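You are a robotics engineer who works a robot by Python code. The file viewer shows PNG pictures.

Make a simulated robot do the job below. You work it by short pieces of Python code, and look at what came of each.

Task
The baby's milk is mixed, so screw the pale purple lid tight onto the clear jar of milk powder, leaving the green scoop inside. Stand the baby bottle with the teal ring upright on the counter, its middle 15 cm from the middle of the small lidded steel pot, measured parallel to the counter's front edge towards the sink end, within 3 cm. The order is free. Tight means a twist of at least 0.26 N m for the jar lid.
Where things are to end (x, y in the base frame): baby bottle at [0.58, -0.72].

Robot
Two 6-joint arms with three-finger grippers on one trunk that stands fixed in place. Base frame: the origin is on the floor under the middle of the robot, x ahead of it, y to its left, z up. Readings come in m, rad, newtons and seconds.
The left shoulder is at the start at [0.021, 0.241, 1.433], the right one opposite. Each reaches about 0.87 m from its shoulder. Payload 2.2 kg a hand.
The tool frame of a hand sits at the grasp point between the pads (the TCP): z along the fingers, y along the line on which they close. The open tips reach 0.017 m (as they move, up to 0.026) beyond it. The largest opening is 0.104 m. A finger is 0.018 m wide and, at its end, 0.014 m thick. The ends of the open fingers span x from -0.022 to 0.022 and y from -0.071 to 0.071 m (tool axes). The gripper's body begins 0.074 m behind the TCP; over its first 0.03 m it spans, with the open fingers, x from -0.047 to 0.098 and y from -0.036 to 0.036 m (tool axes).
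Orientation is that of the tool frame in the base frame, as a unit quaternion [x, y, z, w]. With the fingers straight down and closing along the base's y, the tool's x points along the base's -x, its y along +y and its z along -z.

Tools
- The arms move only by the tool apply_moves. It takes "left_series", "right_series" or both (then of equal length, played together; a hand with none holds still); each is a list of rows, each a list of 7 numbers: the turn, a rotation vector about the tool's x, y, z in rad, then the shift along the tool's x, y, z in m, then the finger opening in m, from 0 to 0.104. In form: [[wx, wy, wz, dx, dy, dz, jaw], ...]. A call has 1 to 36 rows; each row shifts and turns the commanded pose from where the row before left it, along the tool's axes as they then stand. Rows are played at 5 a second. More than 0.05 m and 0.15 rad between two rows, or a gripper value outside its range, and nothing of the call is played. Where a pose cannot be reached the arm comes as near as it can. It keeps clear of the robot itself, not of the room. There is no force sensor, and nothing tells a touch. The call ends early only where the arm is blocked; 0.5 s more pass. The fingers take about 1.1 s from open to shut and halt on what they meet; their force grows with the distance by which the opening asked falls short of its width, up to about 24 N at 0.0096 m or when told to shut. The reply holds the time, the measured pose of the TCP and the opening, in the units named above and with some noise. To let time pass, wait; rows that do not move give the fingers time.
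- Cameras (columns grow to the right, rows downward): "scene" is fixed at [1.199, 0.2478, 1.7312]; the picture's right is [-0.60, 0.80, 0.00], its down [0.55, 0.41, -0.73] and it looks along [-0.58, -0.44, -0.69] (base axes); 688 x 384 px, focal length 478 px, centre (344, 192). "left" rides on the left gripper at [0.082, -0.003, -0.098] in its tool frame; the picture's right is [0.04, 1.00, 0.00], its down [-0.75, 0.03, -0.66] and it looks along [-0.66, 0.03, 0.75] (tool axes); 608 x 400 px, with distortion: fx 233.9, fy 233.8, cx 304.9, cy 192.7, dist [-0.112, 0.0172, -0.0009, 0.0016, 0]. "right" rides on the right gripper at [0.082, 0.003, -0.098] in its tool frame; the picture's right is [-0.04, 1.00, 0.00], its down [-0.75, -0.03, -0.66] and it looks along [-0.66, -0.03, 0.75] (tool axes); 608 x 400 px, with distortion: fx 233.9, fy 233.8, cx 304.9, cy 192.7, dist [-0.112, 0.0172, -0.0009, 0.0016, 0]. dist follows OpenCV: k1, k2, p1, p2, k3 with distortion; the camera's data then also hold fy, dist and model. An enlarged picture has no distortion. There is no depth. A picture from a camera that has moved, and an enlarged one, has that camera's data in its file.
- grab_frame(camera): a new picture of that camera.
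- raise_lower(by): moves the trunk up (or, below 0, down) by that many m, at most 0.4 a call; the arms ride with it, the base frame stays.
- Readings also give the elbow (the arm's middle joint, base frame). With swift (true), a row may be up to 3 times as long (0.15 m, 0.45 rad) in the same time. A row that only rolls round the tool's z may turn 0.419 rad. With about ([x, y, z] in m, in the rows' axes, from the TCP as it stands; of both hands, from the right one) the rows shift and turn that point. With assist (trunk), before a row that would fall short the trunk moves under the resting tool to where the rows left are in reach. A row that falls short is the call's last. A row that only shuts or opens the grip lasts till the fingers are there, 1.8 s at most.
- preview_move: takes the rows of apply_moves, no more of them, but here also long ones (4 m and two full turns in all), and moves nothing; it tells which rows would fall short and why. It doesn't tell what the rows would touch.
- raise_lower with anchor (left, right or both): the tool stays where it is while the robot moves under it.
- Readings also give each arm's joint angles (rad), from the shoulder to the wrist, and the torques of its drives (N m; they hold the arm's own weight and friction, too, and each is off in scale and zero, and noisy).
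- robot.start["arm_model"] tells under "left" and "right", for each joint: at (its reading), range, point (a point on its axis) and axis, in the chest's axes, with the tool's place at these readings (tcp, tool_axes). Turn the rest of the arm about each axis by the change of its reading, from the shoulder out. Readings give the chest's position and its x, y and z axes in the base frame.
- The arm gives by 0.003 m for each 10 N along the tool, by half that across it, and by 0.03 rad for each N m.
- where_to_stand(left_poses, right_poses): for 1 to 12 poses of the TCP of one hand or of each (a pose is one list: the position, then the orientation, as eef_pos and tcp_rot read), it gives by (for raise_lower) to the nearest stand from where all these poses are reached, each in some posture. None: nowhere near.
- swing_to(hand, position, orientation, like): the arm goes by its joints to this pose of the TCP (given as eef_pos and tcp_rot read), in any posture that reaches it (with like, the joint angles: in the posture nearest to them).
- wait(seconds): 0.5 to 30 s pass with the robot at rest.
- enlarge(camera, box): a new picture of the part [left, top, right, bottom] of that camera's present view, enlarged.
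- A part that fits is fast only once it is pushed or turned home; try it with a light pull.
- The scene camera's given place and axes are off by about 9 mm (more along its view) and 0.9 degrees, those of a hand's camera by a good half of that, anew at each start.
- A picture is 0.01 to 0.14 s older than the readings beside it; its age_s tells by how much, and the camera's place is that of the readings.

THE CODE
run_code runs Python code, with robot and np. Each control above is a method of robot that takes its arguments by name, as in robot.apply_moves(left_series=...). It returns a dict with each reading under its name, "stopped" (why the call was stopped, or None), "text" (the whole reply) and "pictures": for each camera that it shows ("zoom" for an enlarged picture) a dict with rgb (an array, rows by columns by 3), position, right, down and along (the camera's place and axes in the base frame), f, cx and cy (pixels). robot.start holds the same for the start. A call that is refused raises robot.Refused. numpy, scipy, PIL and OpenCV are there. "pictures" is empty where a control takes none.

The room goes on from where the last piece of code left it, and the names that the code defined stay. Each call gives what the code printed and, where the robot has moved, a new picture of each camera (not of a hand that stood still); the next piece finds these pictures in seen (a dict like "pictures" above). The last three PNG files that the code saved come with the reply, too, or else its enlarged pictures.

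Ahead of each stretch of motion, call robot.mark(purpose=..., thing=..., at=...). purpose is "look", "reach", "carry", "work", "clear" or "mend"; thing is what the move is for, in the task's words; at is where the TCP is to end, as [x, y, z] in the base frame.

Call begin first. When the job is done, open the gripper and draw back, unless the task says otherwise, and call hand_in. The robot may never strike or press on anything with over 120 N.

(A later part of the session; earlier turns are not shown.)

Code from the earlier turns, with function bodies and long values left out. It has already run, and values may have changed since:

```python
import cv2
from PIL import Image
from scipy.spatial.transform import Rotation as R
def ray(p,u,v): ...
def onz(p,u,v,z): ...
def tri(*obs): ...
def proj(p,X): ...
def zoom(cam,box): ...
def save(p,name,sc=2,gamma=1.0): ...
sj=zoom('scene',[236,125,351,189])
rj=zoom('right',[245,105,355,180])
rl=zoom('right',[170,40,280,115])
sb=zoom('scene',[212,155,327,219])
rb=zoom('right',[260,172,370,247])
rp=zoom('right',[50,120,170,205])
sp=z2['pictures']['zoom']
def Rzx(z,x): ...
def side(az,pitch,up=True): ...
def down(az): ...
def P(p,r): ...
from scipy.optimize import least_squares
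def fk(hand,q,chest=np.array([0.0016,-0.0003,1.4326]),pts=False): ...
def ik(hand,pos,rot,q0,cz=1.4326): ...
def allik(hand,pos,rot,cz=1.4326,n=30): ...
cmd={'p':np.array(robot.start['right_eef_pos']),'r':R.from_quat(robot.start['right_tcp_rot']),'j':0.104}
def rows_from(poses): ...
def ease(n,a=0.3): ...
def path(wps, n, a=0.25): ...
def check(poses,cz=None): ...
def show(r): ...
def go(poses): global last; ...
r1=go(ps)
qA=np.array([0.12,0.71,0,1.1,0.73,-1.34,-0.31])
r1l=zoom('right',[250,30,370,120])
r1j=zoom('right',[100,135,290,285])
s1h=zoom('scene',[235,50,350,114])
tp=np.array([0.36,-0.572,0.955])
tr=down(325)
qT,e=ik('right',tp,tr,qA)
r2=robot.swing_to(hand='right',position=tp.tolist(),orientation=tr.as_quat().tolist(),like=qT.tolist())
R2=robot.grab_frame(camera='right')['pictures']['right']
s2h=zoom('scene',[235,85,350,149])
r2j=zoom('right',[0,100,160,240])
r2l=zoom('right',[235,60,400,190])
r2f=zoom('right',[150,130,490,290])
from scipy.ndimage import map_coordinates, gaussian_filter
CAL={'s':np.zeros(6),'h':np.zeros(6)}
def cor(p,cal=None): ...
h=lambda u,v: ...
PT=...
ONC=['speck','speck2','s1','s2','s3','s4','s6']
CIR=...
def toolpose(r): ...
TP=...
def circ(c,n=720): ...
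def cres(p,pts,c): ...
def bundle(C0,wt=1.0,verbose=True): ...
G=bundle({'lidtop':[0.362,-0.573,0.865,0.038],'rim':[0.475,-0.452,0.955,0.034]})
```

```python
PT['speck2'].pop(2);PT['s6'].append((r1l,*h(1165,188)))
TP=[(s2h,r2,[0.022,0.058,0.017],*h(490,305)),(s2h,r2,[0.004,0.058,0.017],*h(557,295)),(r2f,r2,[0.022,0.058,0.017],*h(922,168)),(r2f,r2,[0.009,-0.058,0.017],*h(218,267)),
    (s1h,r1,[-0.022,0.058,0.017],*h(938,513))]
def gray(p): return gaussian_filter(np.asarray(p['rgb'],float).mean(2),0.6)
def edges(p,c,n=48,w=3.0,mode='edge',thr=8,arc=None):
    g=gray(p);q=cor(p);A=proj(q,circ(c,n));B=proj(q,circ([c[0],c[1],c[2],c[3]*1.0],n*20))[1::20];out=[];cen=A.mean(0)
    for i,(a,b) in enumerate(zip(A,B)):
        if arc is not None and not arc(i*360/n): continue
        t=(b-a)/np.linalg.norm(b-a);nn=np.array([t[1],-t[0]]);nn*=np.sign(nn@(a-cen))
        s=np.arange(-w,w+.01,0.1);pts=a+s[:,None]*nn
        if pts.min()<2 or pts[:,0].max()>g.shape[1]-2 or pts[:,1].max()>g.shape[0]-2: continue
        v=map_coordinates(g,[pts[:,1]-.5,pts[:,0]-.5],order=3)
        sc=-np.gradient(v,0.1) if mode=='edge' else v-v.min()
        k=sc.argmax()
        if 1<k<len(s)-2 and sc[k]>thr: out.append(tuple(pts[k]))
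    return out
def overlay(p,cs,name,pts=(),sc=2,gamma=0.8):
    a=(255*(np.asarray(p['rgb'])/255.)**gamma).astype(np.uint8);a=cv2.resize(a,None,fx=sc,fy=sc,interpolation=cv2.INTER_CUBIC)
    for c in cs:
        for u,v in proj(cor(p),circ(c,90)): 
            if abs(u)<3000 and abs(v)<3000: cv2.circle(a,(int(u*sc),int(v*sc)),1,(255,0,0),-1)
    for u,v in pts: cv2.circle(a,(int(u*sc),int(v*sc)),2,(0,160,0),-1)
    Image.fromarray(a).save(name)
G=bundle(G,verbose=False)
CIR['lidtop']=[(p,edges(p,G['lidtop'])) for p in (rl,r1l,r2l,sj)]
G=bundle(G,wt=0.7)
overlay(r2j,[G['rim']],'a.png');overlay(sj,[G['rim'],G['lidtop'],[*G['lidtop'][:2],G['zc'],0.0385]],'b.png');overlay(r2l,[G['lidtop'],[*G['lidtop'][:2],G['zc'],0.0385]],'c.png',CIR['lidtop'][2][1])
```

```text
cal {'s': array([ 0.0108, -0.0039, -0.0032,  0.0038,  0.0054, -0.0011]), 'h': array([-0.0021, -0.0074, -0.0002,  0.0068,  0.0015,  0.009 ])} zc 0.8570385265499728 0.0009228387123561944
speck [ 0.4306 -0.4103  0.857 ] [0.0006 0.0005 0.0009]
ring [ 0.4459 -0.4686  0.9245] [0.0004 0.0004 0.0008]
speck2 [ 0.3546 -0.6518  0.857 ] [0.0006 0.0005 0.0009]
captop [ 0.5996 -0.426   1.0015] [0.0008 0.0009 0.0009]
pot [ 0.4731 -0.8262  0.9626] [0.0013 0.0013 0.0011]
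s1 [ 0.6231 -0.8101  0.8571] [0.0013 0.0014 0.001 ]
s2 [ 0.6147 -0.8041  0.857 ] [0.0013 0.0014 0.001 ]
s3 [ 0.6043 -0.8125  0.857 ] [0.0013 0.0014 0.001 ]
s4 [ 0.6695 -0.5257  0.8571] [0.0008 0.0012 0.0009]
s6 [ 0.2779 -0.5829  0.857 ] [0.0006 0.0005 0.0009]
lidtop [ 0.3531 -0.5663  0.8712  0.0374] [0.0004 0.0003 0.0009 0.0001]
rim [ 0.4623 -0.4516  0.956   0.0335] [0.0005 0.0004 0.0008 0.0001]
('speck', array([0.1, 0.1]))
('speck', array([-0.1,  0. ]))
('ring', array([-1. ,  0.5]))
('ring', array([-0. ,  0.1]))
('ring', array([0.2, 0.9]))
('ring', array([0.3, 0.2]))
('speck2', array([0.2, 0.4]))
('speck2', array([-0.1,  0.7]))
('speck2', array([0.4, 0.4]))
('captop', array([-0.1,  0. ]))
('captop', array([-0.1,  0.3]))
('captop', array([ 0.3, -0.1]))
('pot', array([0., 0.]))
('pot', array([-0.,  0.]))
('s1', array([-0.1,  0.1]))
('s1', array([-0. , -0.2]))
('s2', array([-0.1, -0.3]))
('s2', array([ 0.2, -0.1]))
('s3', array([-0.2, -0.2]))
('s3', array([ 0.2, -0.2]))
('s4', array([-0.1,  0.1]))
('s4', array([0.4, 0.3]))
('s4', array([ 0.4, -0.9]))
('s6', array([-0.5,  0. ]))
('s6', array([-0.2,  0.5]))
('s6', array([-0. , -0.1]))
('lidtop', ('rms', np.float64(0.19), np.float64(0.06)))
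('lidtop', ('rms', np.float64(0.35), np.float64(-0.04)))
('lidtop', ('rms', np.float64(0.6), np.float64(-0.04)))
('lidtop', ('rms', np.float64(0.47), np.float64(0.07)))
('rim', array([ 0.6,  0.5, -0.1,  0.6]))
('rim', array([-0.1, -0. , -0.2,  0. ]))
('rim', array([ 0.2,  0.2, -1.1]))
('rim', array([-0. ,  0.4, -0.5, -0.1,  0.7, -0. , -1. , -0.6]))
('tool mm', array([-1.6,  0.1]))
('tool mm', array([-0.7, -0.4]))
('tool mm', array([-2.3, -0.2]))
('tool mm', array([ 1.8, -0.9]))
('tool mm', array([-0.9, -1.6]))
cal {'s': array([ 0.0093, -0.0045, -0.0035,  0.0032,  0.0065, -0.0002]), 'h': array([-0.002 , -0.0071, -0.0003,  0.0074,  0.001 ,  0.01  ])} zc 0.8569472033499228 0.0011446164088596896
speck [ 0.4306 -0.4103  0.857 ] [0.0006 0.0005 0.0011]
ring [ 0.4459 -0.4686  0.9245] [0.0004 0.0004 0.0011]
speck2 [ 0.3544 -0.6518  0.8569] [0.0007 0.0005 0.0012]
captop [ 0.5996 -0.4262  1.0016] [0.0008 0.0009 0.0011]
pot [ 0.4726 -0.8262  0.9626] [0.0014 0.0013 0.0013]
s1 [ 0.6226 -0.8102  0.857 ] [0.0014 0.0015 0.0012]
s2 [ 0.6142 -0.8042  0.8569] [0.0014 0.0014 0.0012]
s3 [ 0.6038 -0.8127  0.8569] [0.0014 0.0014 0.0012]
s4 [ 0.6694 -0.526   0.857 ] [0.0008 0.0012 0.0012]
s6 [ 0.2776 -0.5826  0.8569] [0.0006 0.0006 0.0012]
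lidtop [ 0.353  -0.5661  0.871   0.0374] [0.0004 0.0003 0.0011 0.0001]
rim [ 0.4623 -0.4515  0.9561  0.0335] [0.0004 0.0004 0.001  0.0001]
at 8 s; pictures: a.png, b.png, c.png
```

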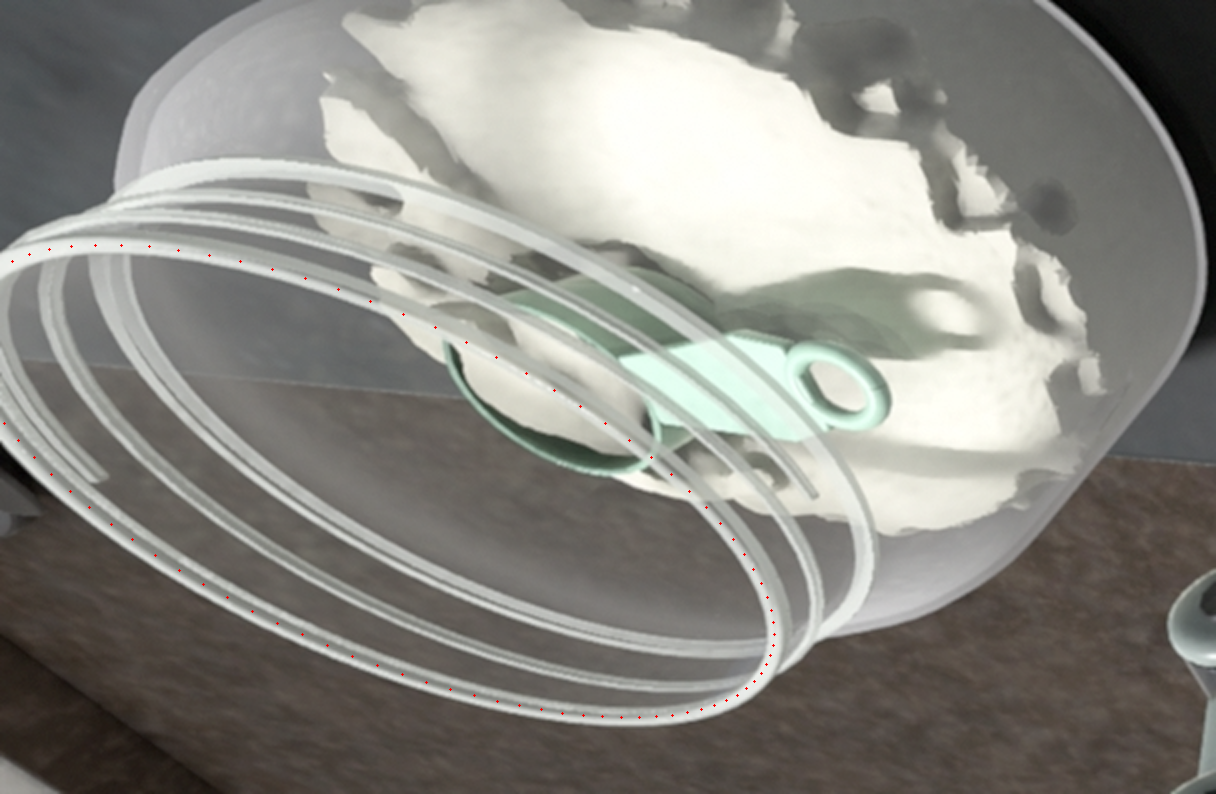

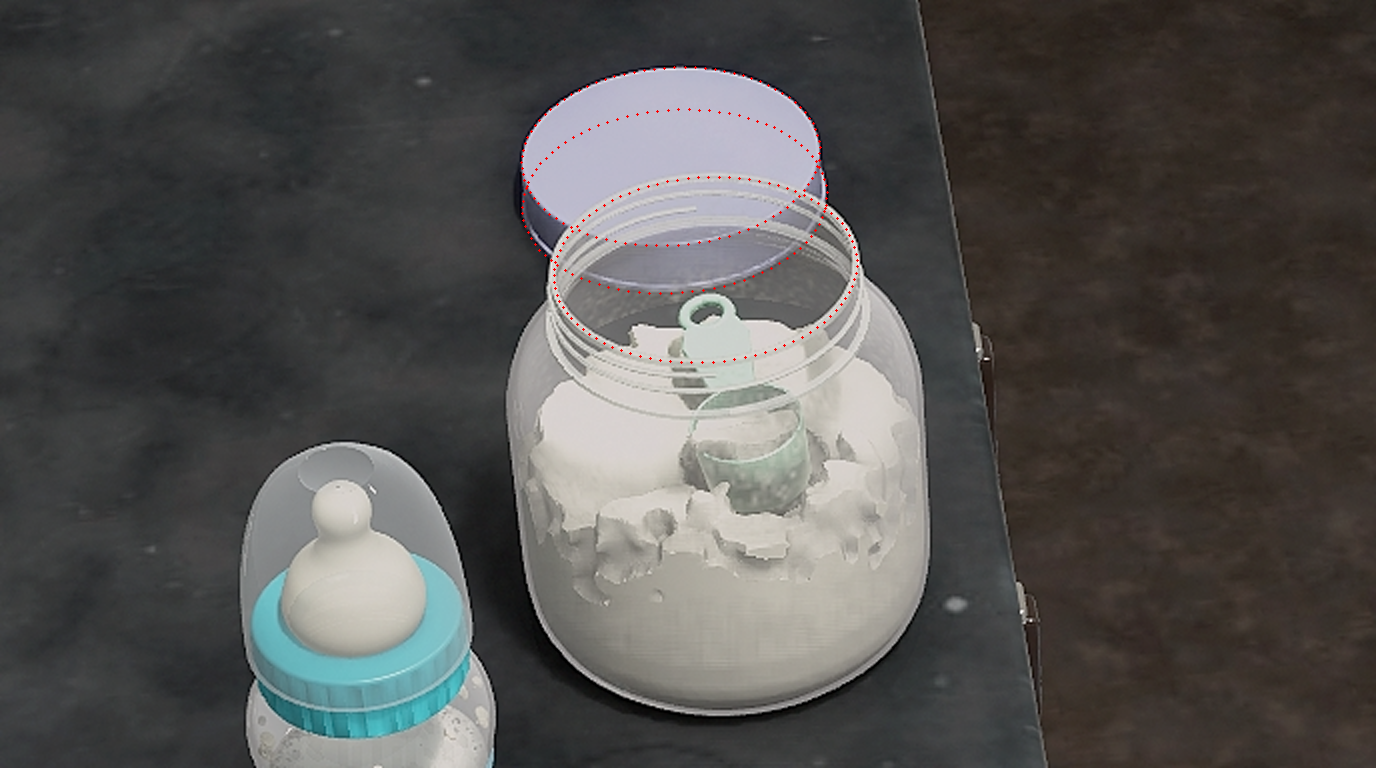

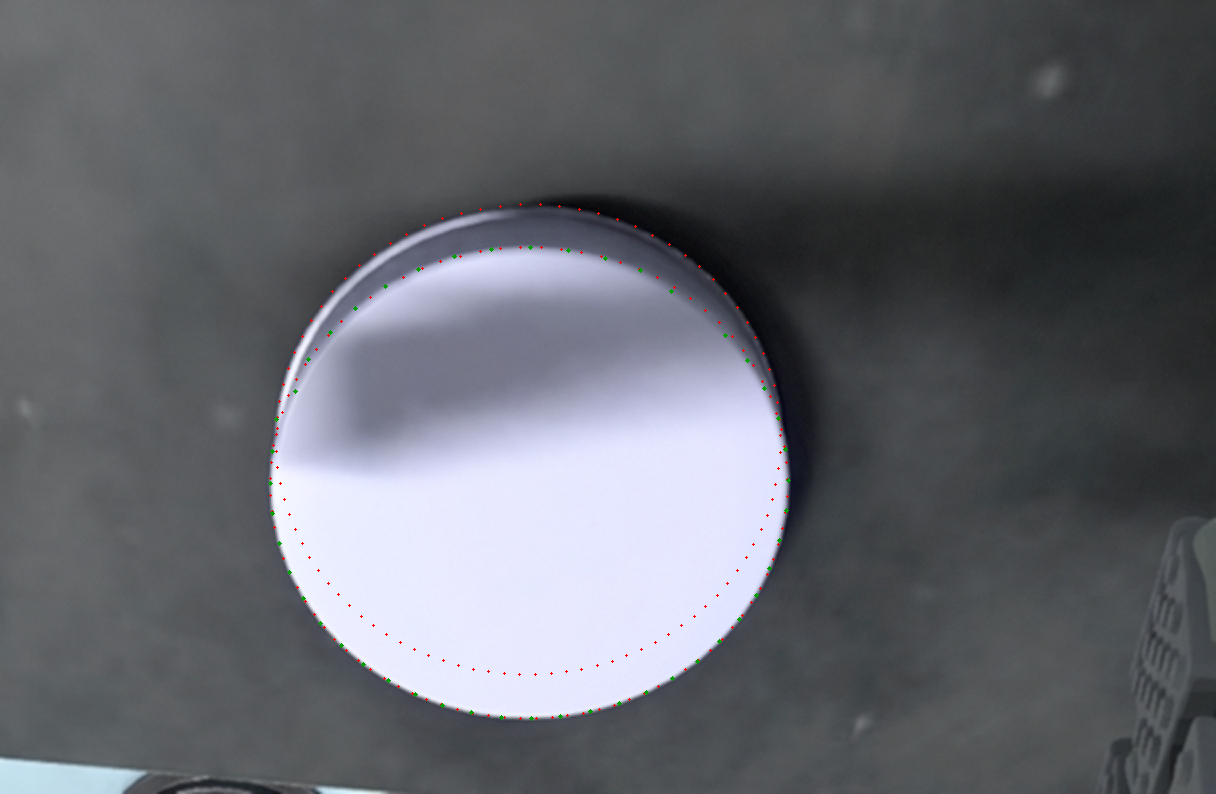

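```python
robot.mark(purpose='reach',thing='pale purple lid',at=[0.353,-0.566,0.883])
ps=path([(0.55,[0.3532,-0.5663,0.914],down(325),0.094),(1,[0.353,-0.5661,0.8845],down(325),0.088)],7,0.35)
check(ps);r3=go(ps)
s3h=zoom('scene',[235,100,350,164]); save(s3h,'a.png',2,0.7)
r3f=zoom('right',[170,110,470,290]); save(r3f,'b.png',2,0.7)
```

```text
rows 7 max turn 0.000 shift 0.016
every row is in reach
t 9.2 pos [0.3535, -0.5658, 0.8842] dp [ 0.0005  0.0003 -0.0003] drot [0.0031 0.0032 0.0015] az -34.9 w 0.0879 stopped None
   q [0.042, 0.75, 0.0, 1.234, 0.773, -1.367, -2.765] tau [10.1, 15.73, -0.56, 4.65, -0.02, 0.09, -0.04] chest [0.001, -0.0009, 1.4313]
at 10 s; pictures: scene, right, a.png, b.png
```

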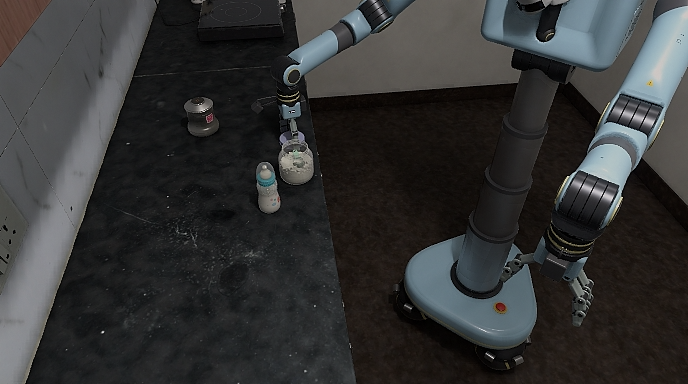

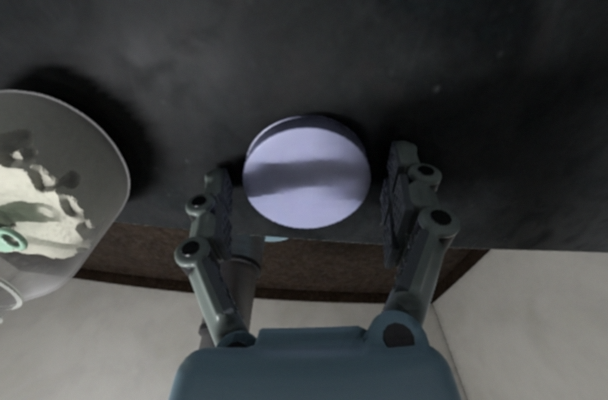

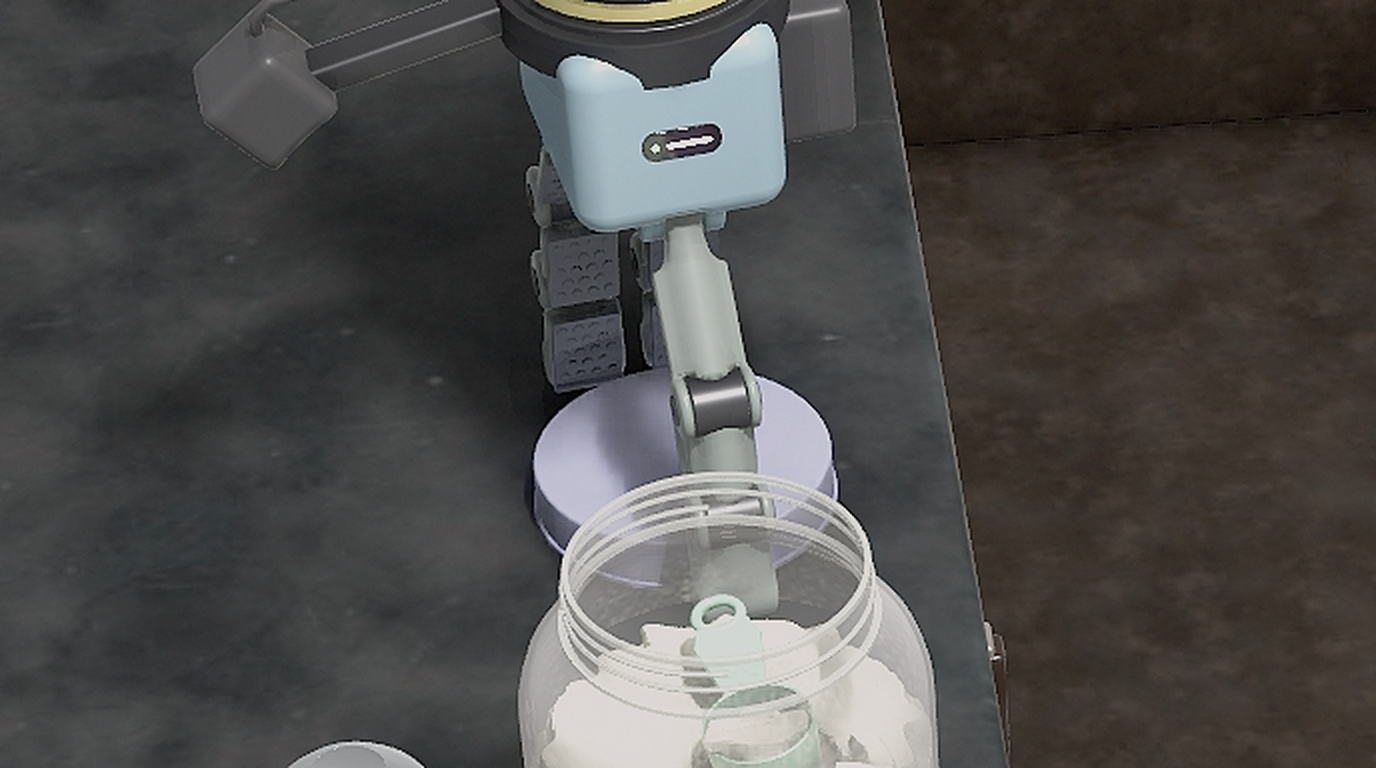

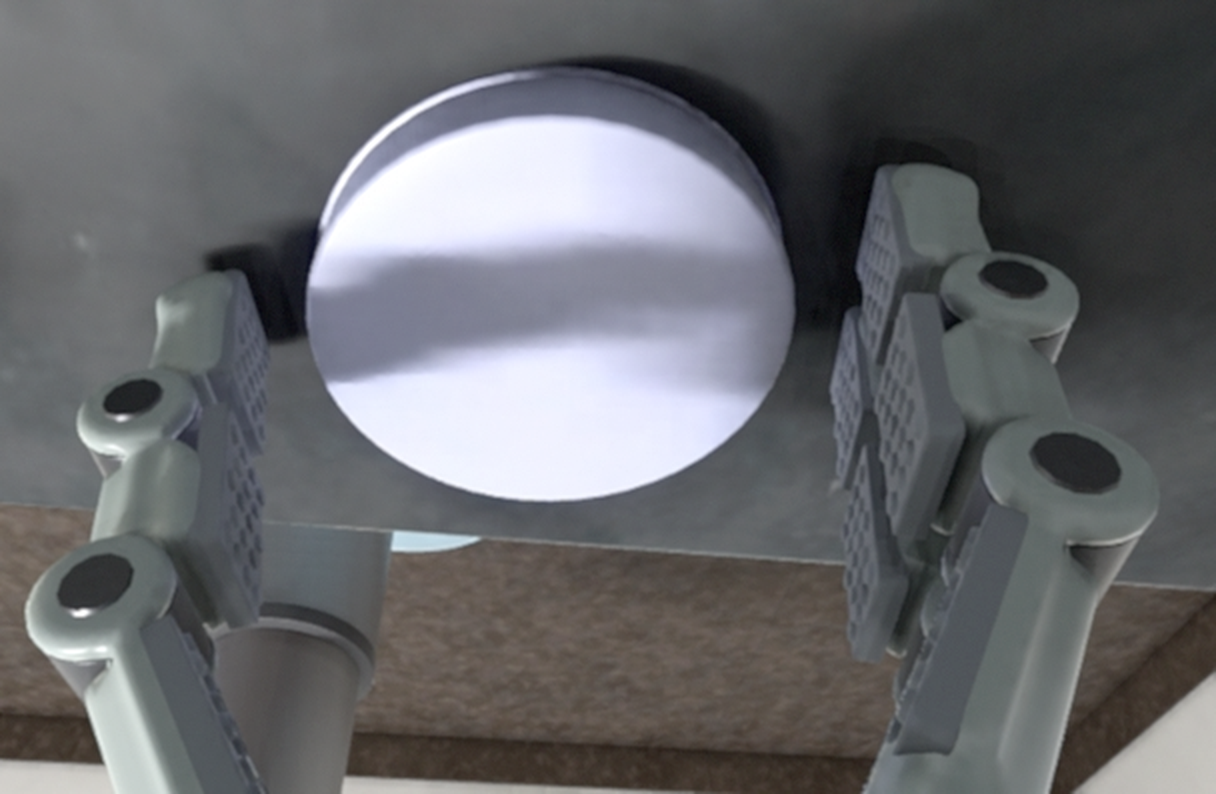

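```python
CIR['lidtop'].append((r3f,edges(r3f,G['lidtop'],w=5)))
G=bundle(G,wt=0.7,verbose=False)
def totool(r,X): p,rr=toolpose(r);return rr.inv().apply(X-p)
for nm,r,ob in [('open',r2,[(s2h,490,305),(r2f,922,168)]),('88',r3,[(s3h,557,389),(r3f,884,167)]),('88b',r3,[(s3h,624,378),(r3f,856,268)])]:
    X,e=tri(*[(cor(p),u/2,v/2) for p,u,v in ob]);print(nm,X,e,totool(r,X))
s3z=zoom('scene',[275,122,305,140]); save(s3z,'a.png',2,0.6)
r3z=zoom('right',[360,125,460,215]); save(r3z,'b.png',2,0.7)
print(s3z['f'],r3z['f'])
```

```text
cal {'s': array([ 0.0087, -0.0046, -0.006 ,  0.0027,  0.0071,  0.0005]), 'h': array([-0.0015, -0.0065, -0.0005,  0.0081, -0.    ,  0.0106])} zc 0.8566555665232728 0.0011297483000245114
speck [ 0.4309 -0.4099  0.8567] [0.0006 0.0005 0.0011]
ring [ 0.4461 -0.4683  0.9245] [0.0004 0.0004 0.0011]
speck2 [ 0.3543 -0.6519  0.8566] [0.0007 0.0005 0.0011]
captop [ 0.6    -0.426   1.0016] [0.0008 0.001  0.0011]
pot [ 0.4726 -0.8265  0.9625] [0.0014 0.0012 0.0013]
s1 [ 0.6228 -0.8108  0.8567] [0.0014 0.0014 0.0012]
s2 [ 0.6144 -0.8048  0.8566] [0.0014 0.0014 0.0012]
s3 [ 0.6039 -0.8132  0.8567] [0.0014 0.0014 0.0012]
s4 [ 0.6699 -0.5261  0.8568] [0.0008 0.0012 0.0011]
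s6 [ 0.2774 -0.5824  0.8566] [0.0006 0.0006 0.0011]
lidtop [ 0.353  -0.5659  0.8707  0.0375] [0.0004 0.0003 0.0011 0.0001]
rim [ 0.4626 -0.4512  0.9561  0.0336] [0.0004 0.0004 0.001  0.0001]
open [ 0.3408 -0.6351  0.9348] [9.52481644862761e-05, 9.524816448630773e-05] [0.0196 0.0621 0.0199]
88 [ 0.3434 -0.6193  0.8613] [0.0007907439239511756, 0.000790743923951178] [0.0224 0.0496 0.0228]
88b [ 0.3294 -0.6085  0.8614] [0.0007641314555538131, 0.0007641314555538261] [0.0048 0.0488 0.0228]
7647.4 974.4
at 10 s; pictures: a.png, b.png
```

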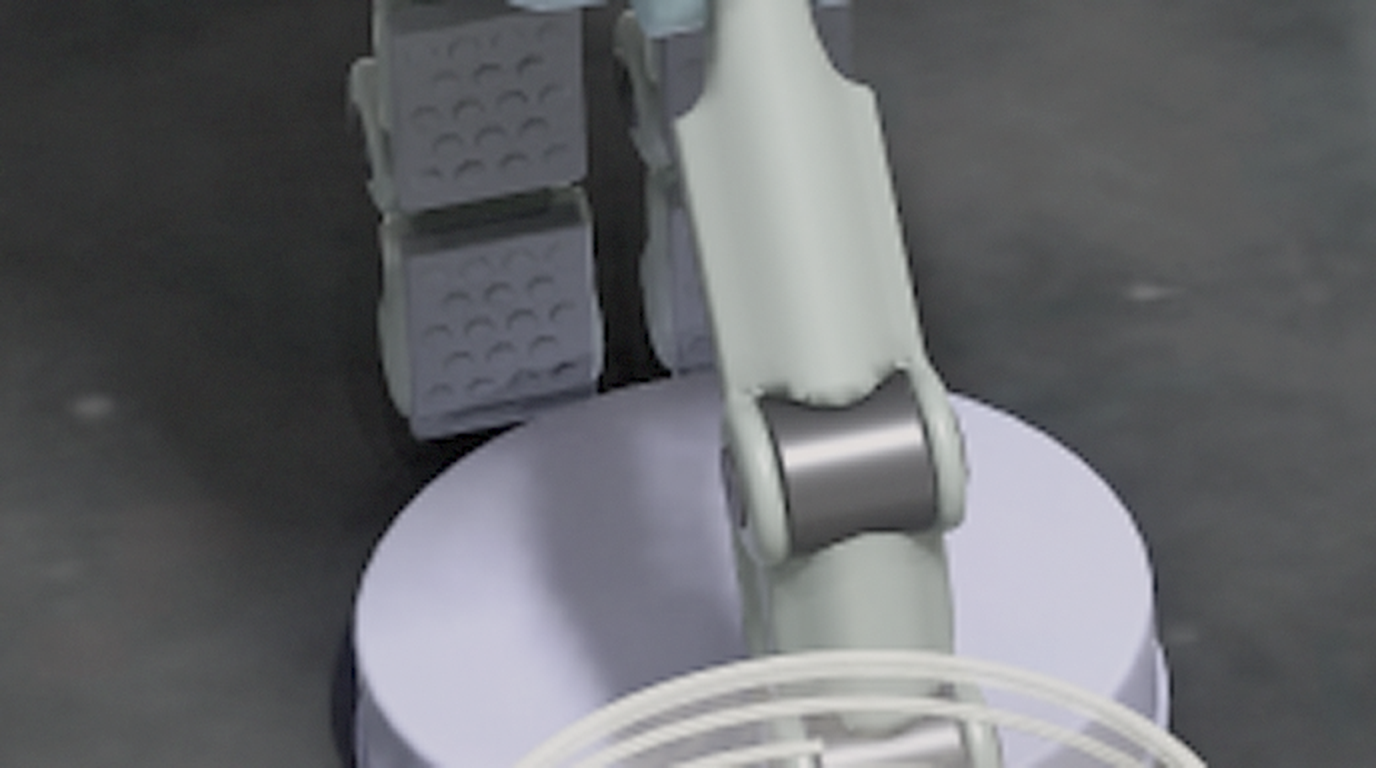

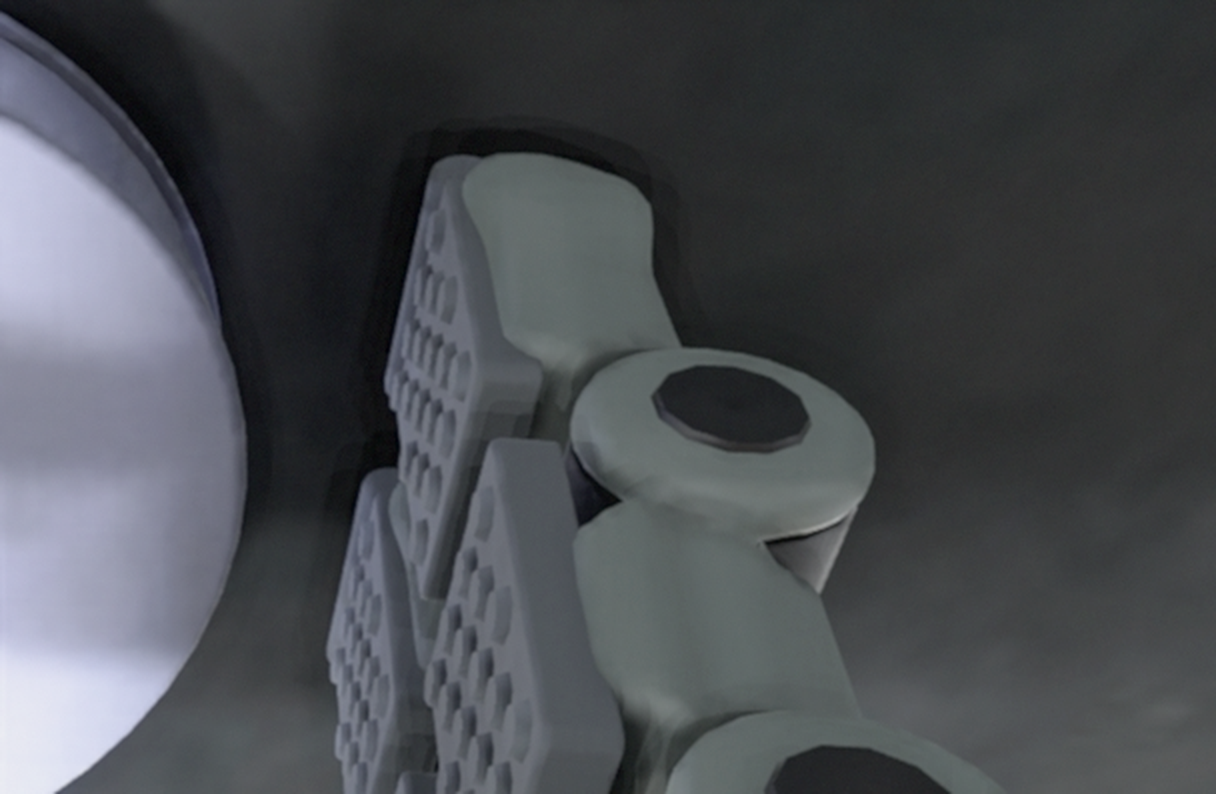

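```python
pg=np.array([0.3528,-0.5661,0.8833])
r4=go([(pg,down(325),0.080),(pg,down(325),0.0)])
s4h=zoom('scene',[235,100,350,164]); save(s4h,'a.png',2,0.7)
r4f=zoom('right',[170,90,470,270]); save(r4f,'b.png',2,0.7)
```

```text
t 11.0 pos [0.3529, -0.5653, 0.8836] dp [0.0001 0.0008 0.0003] drot [0.0006 0.0019 0.0015] az -34.9 w 0.0724 stopped None
   q [0.038, 0.752, 0.0, 1.237, 0.771, -1.365, -2.763] tau [10.7, 15.1, -0.16, 4.07, 0.02, 0.17, -0.07] chest [0.0008, -0.0006, 1.4313]
at 11 s; pictures: scene, right, a.png, b.png
```

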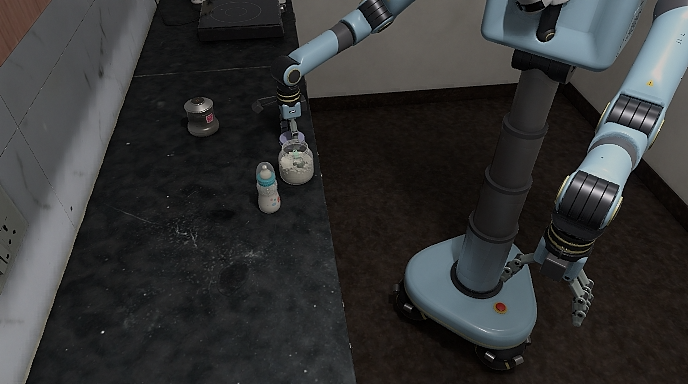

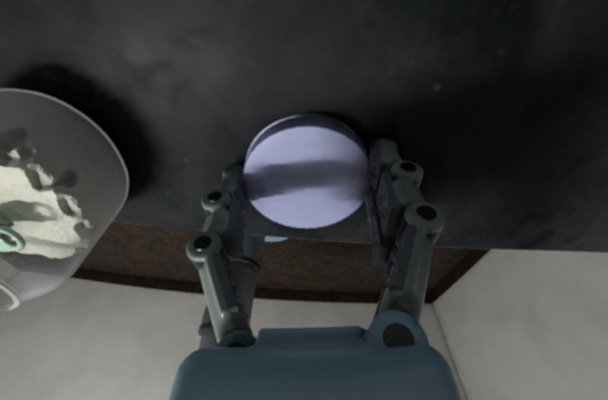

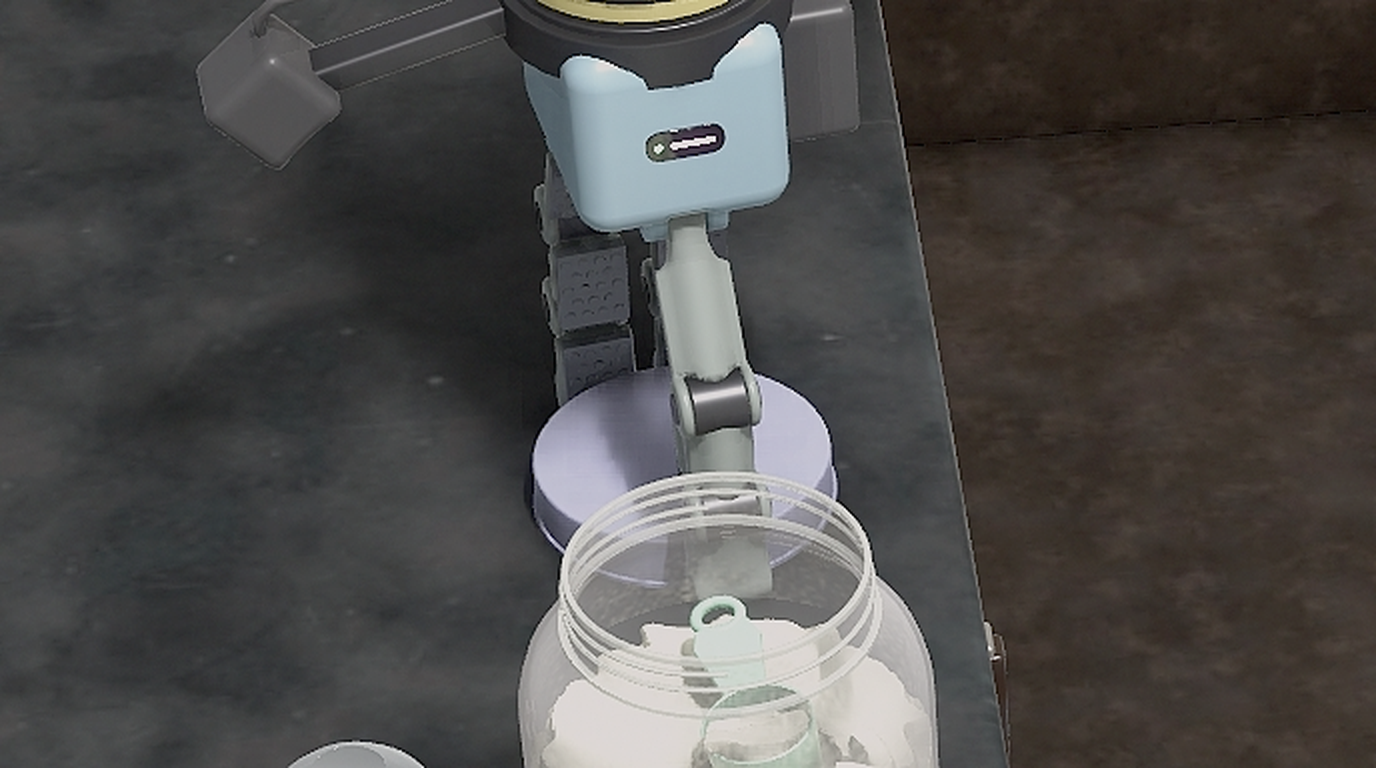

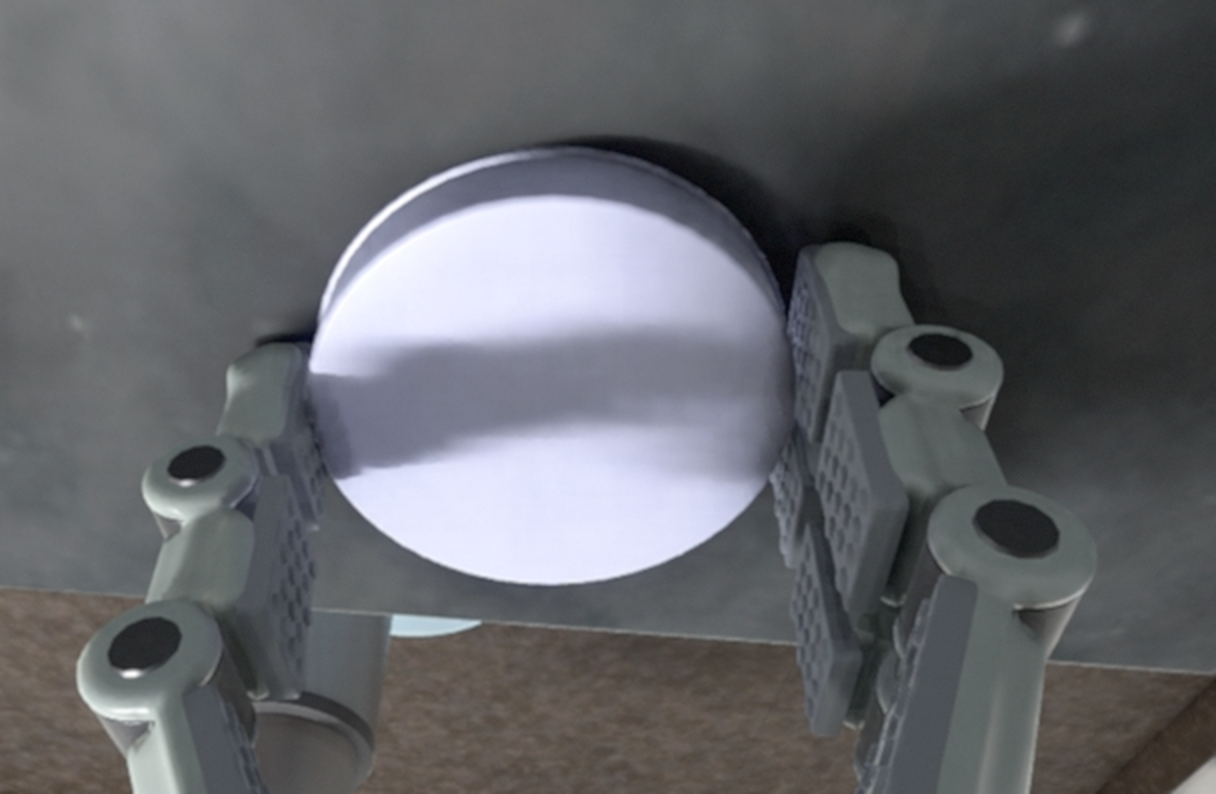

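```python
J=np.array([0.4626,-0.4512])
def mix(a): return pg[:2]*(1-a)+J*a
ps=path([(0.27,[*mix(0.02),0.955],down(327),0),(0.5,[*mix(0.25),1.008],down(331),0),(0.8,[*mix(0.85),1.014],down(336),0),(1,[*J,0.998],down(338),0)],14,0.25)
check(ps)
robot.mark(purpose='carry',thing='pale purple lid',at=[0.4626,-0.4512,0.978])
r5=go(ps)
s5h=zoom('scene',[240,118,355,182]); save(s5h,'a.png',2,0.7)
r5f=zoom('right',[170,60,470,250]); save(r5f,'b.png',2,0.9)
```

```text
rows 14 max turn 0.029 shift 0.036
every row is in reach
t 14.7 pos [0.4622, -0.4503, 0.9984] dp [-0.0004  0.0009  0.0004] drot [ 0.      0.     -0.0026] az -22.1 w 0.0724 stopped None
   q [0.346, 0.532, 0.0, 1.443, 0.513, -1.801, -2.822] tau [16.46, 9.79, -0.28, 5.84, -0.04, 0.07, -0.09] chest [0.001, -0.0008, 1.4313]
at 15 s; pictures: scene, right, a.png, b.png
```

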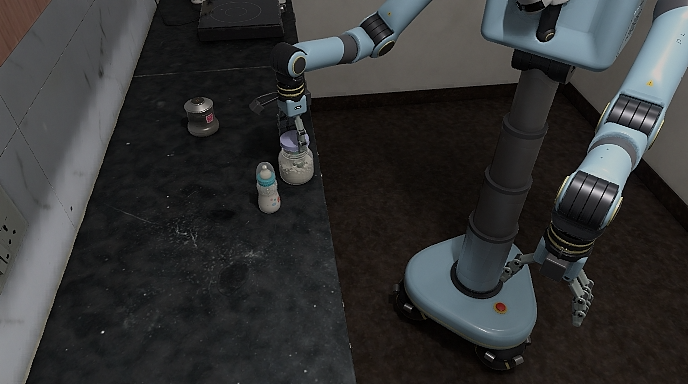

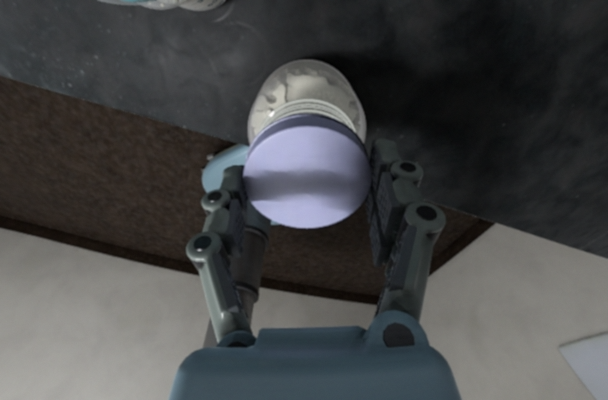

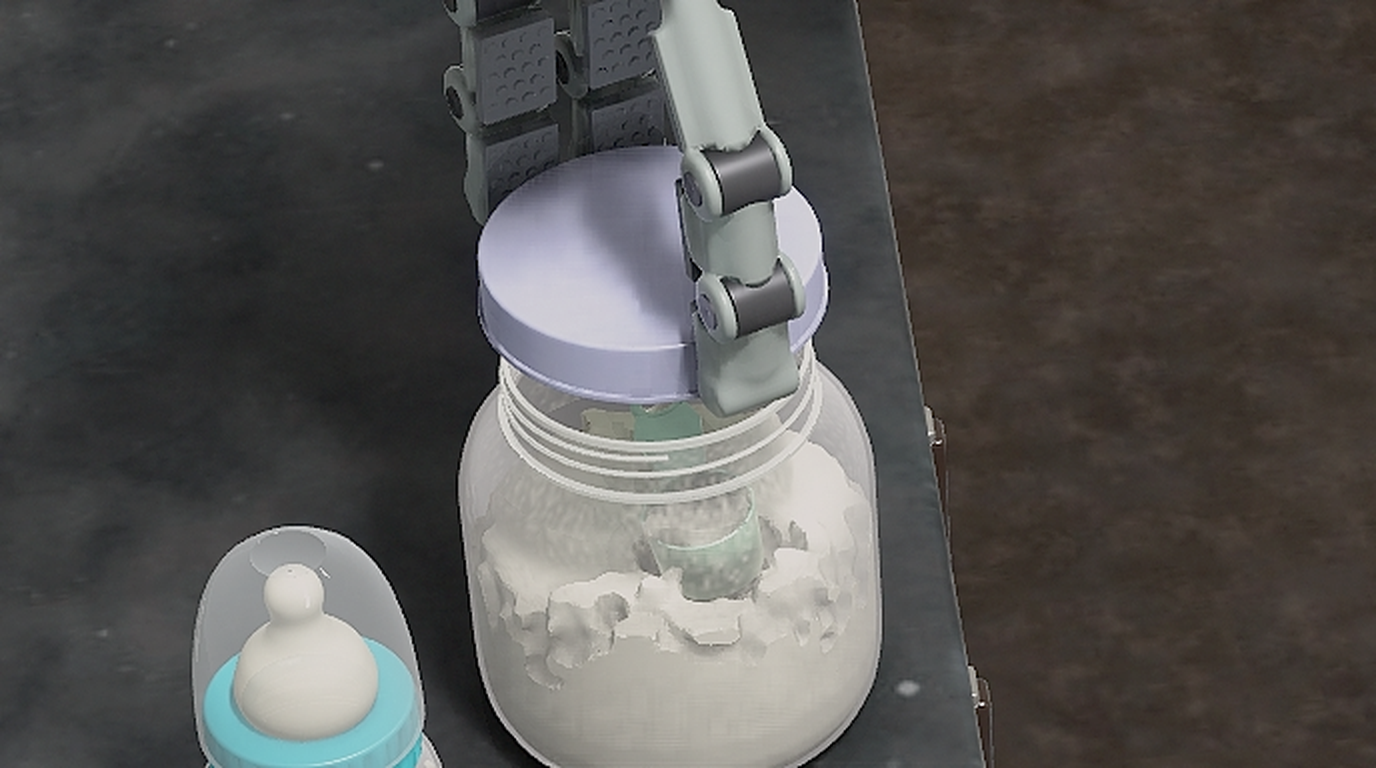

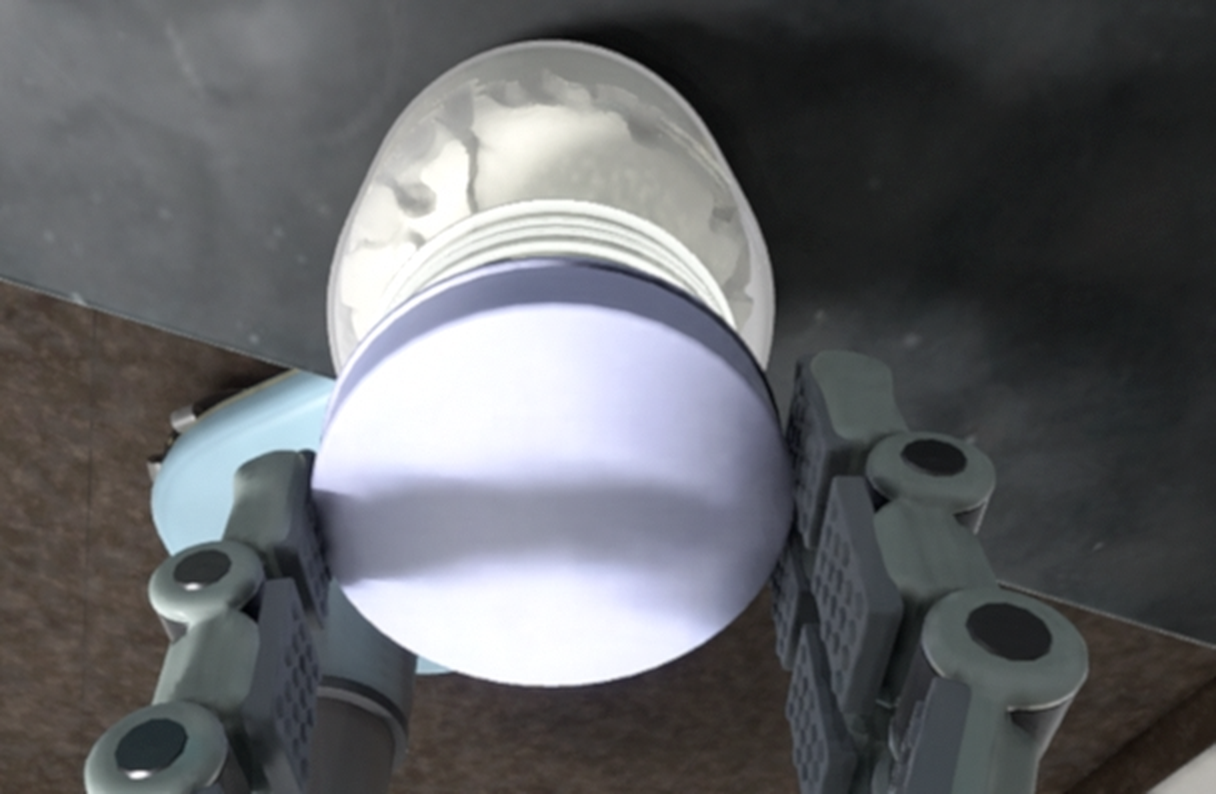

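```python
def fitcirc(obs,c0,fixr=None):
    def f(x):
        c=np.r_[x[:3],fixr if fixr else x[3]];return np.concatenate([cres(cor(p),pts,c) for p,pts in obs])
    s=least_squares(f,np.array(c0[:3] if fixr else c0,float),loss='soft_l1',x_scale=0.001);return np.r_[s.x[:3],fixr if fixr else s.x[3]],s.fun
c=np.array([0.4622,-0.4503,0.9856,0.0375])
for it in range(2):
    ob=[(r5f,edges(r5f,c,72,3)),(s5h,edges(s5h,c,72,3))]
    c,e=fitcirc(ob,c);print(c,e.std(),[len(o[1]) for o in ob])
print('lid in tool',totool(r5,c[:3]));lid5=c
c4,e=fitcirc([(r4f,edges(r4f,G['lidtop'],72,4)),(s4h,edges(s4h,G['lidtop'],72,3))],G['lidtop']);print(c4,totool(r4,c4[:3]))
# neck ring
nk=np.array([*J,0.9415,0.0345])
CIR['neck']=[(r2j,[h(*a) for a in [(240,168),(450,205),(600,275),(750,375),(863,540),(700,648),(500,600),(300,500),(130,320)]]),(s5h,[h(*a) for a in [(660,498),(560,476),(760,470),(817,400)]]),(r5f,[h(*a) for a in [(555,204),(650,229),(460,226)]]),(rj,[h(*a) for a in [(565,324)]])]
G['neck']=nk;G=bundle(G,wt=0.7,verbose=False)
overlay(r5f,[c,G['rim'],G['neck'],[*c[:2],c[2]-0.0137,0.0382]],'a.png',gamma=1.3);overlay(s5h,[c,G['rim'],G['neck'],[*c[:2],c[2]-0.0137,0.0382]],'b.png')
```

```text
[ 0.4632 -0.4505  0.9859  0.0374] 0.7022443318392294 [11, 57]
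[ 0.4635 -0.4503  0.9861  0.0374] 1.0352299273477323 [20, 60]
lid in tool [ 0.0012 -0.0005  0.0123]
[ 0.353  -0.5659  0.8716  0.0375] [0.0004 0.0004 0.012 ]
cal {'s': array([-0.0015, -0.0021, -0.0084,  0.0035,  0.0139,  0.0071]), 'h': array([-0.0003, -0.0061, -0.    ,  0.0078, -0.0065,  0.018 ])} zc 0.8563747562412347 0.001133031251140933
speck [ 0.4323 -0.4101  0.8564] [0.0005 0.0005 0.0011]
ring [ 0.4469 -0.4688  0.9242] [0.0004 0.0004 0.0011]
speck2 [ 0.3531 -0.6515  0.8563] [0.0006 0.0005 0.0011]
captop [ 0.6014 -0.4278  1.0014] [0.0007 0.0008 0.0011]
pot [ 0.4699 -0.8277  0.9623] [0.0012 0.0012 0.0013]
s1 [ 0.6205 -0.8133  0.8564] [0.0013 0.0013 0.0012]
s2 [ 0.6121 -0.8072  0.8564] [0.0013 0.0013 0.0012]
s3 [ 0.6016 -0.8155  0.8564] [0.0013 0.0013 0.0012]
s4 [ 0.6704 -0.5287  0.8565] [0.0008 0.001  0.0012]
s6 [ 0.2769 -0.5813  0.8563] [0.0005 0.0005 0.0011]
lidtop [ 0.3527 -0.5655  0.8705  0.0375] [0.0004 0.0003 0.0011 0.0001]
rim [ 0.4635 -0.4518  0.9559  0.0336] [0.0004 0.0004 0.001  0.0001]
neck [ 0.4633 -0.4522  0.9424  0.0351] [0.0004 0.0004 0.001  0.0002]
at 15 s; pictures: a.png, b.png
```

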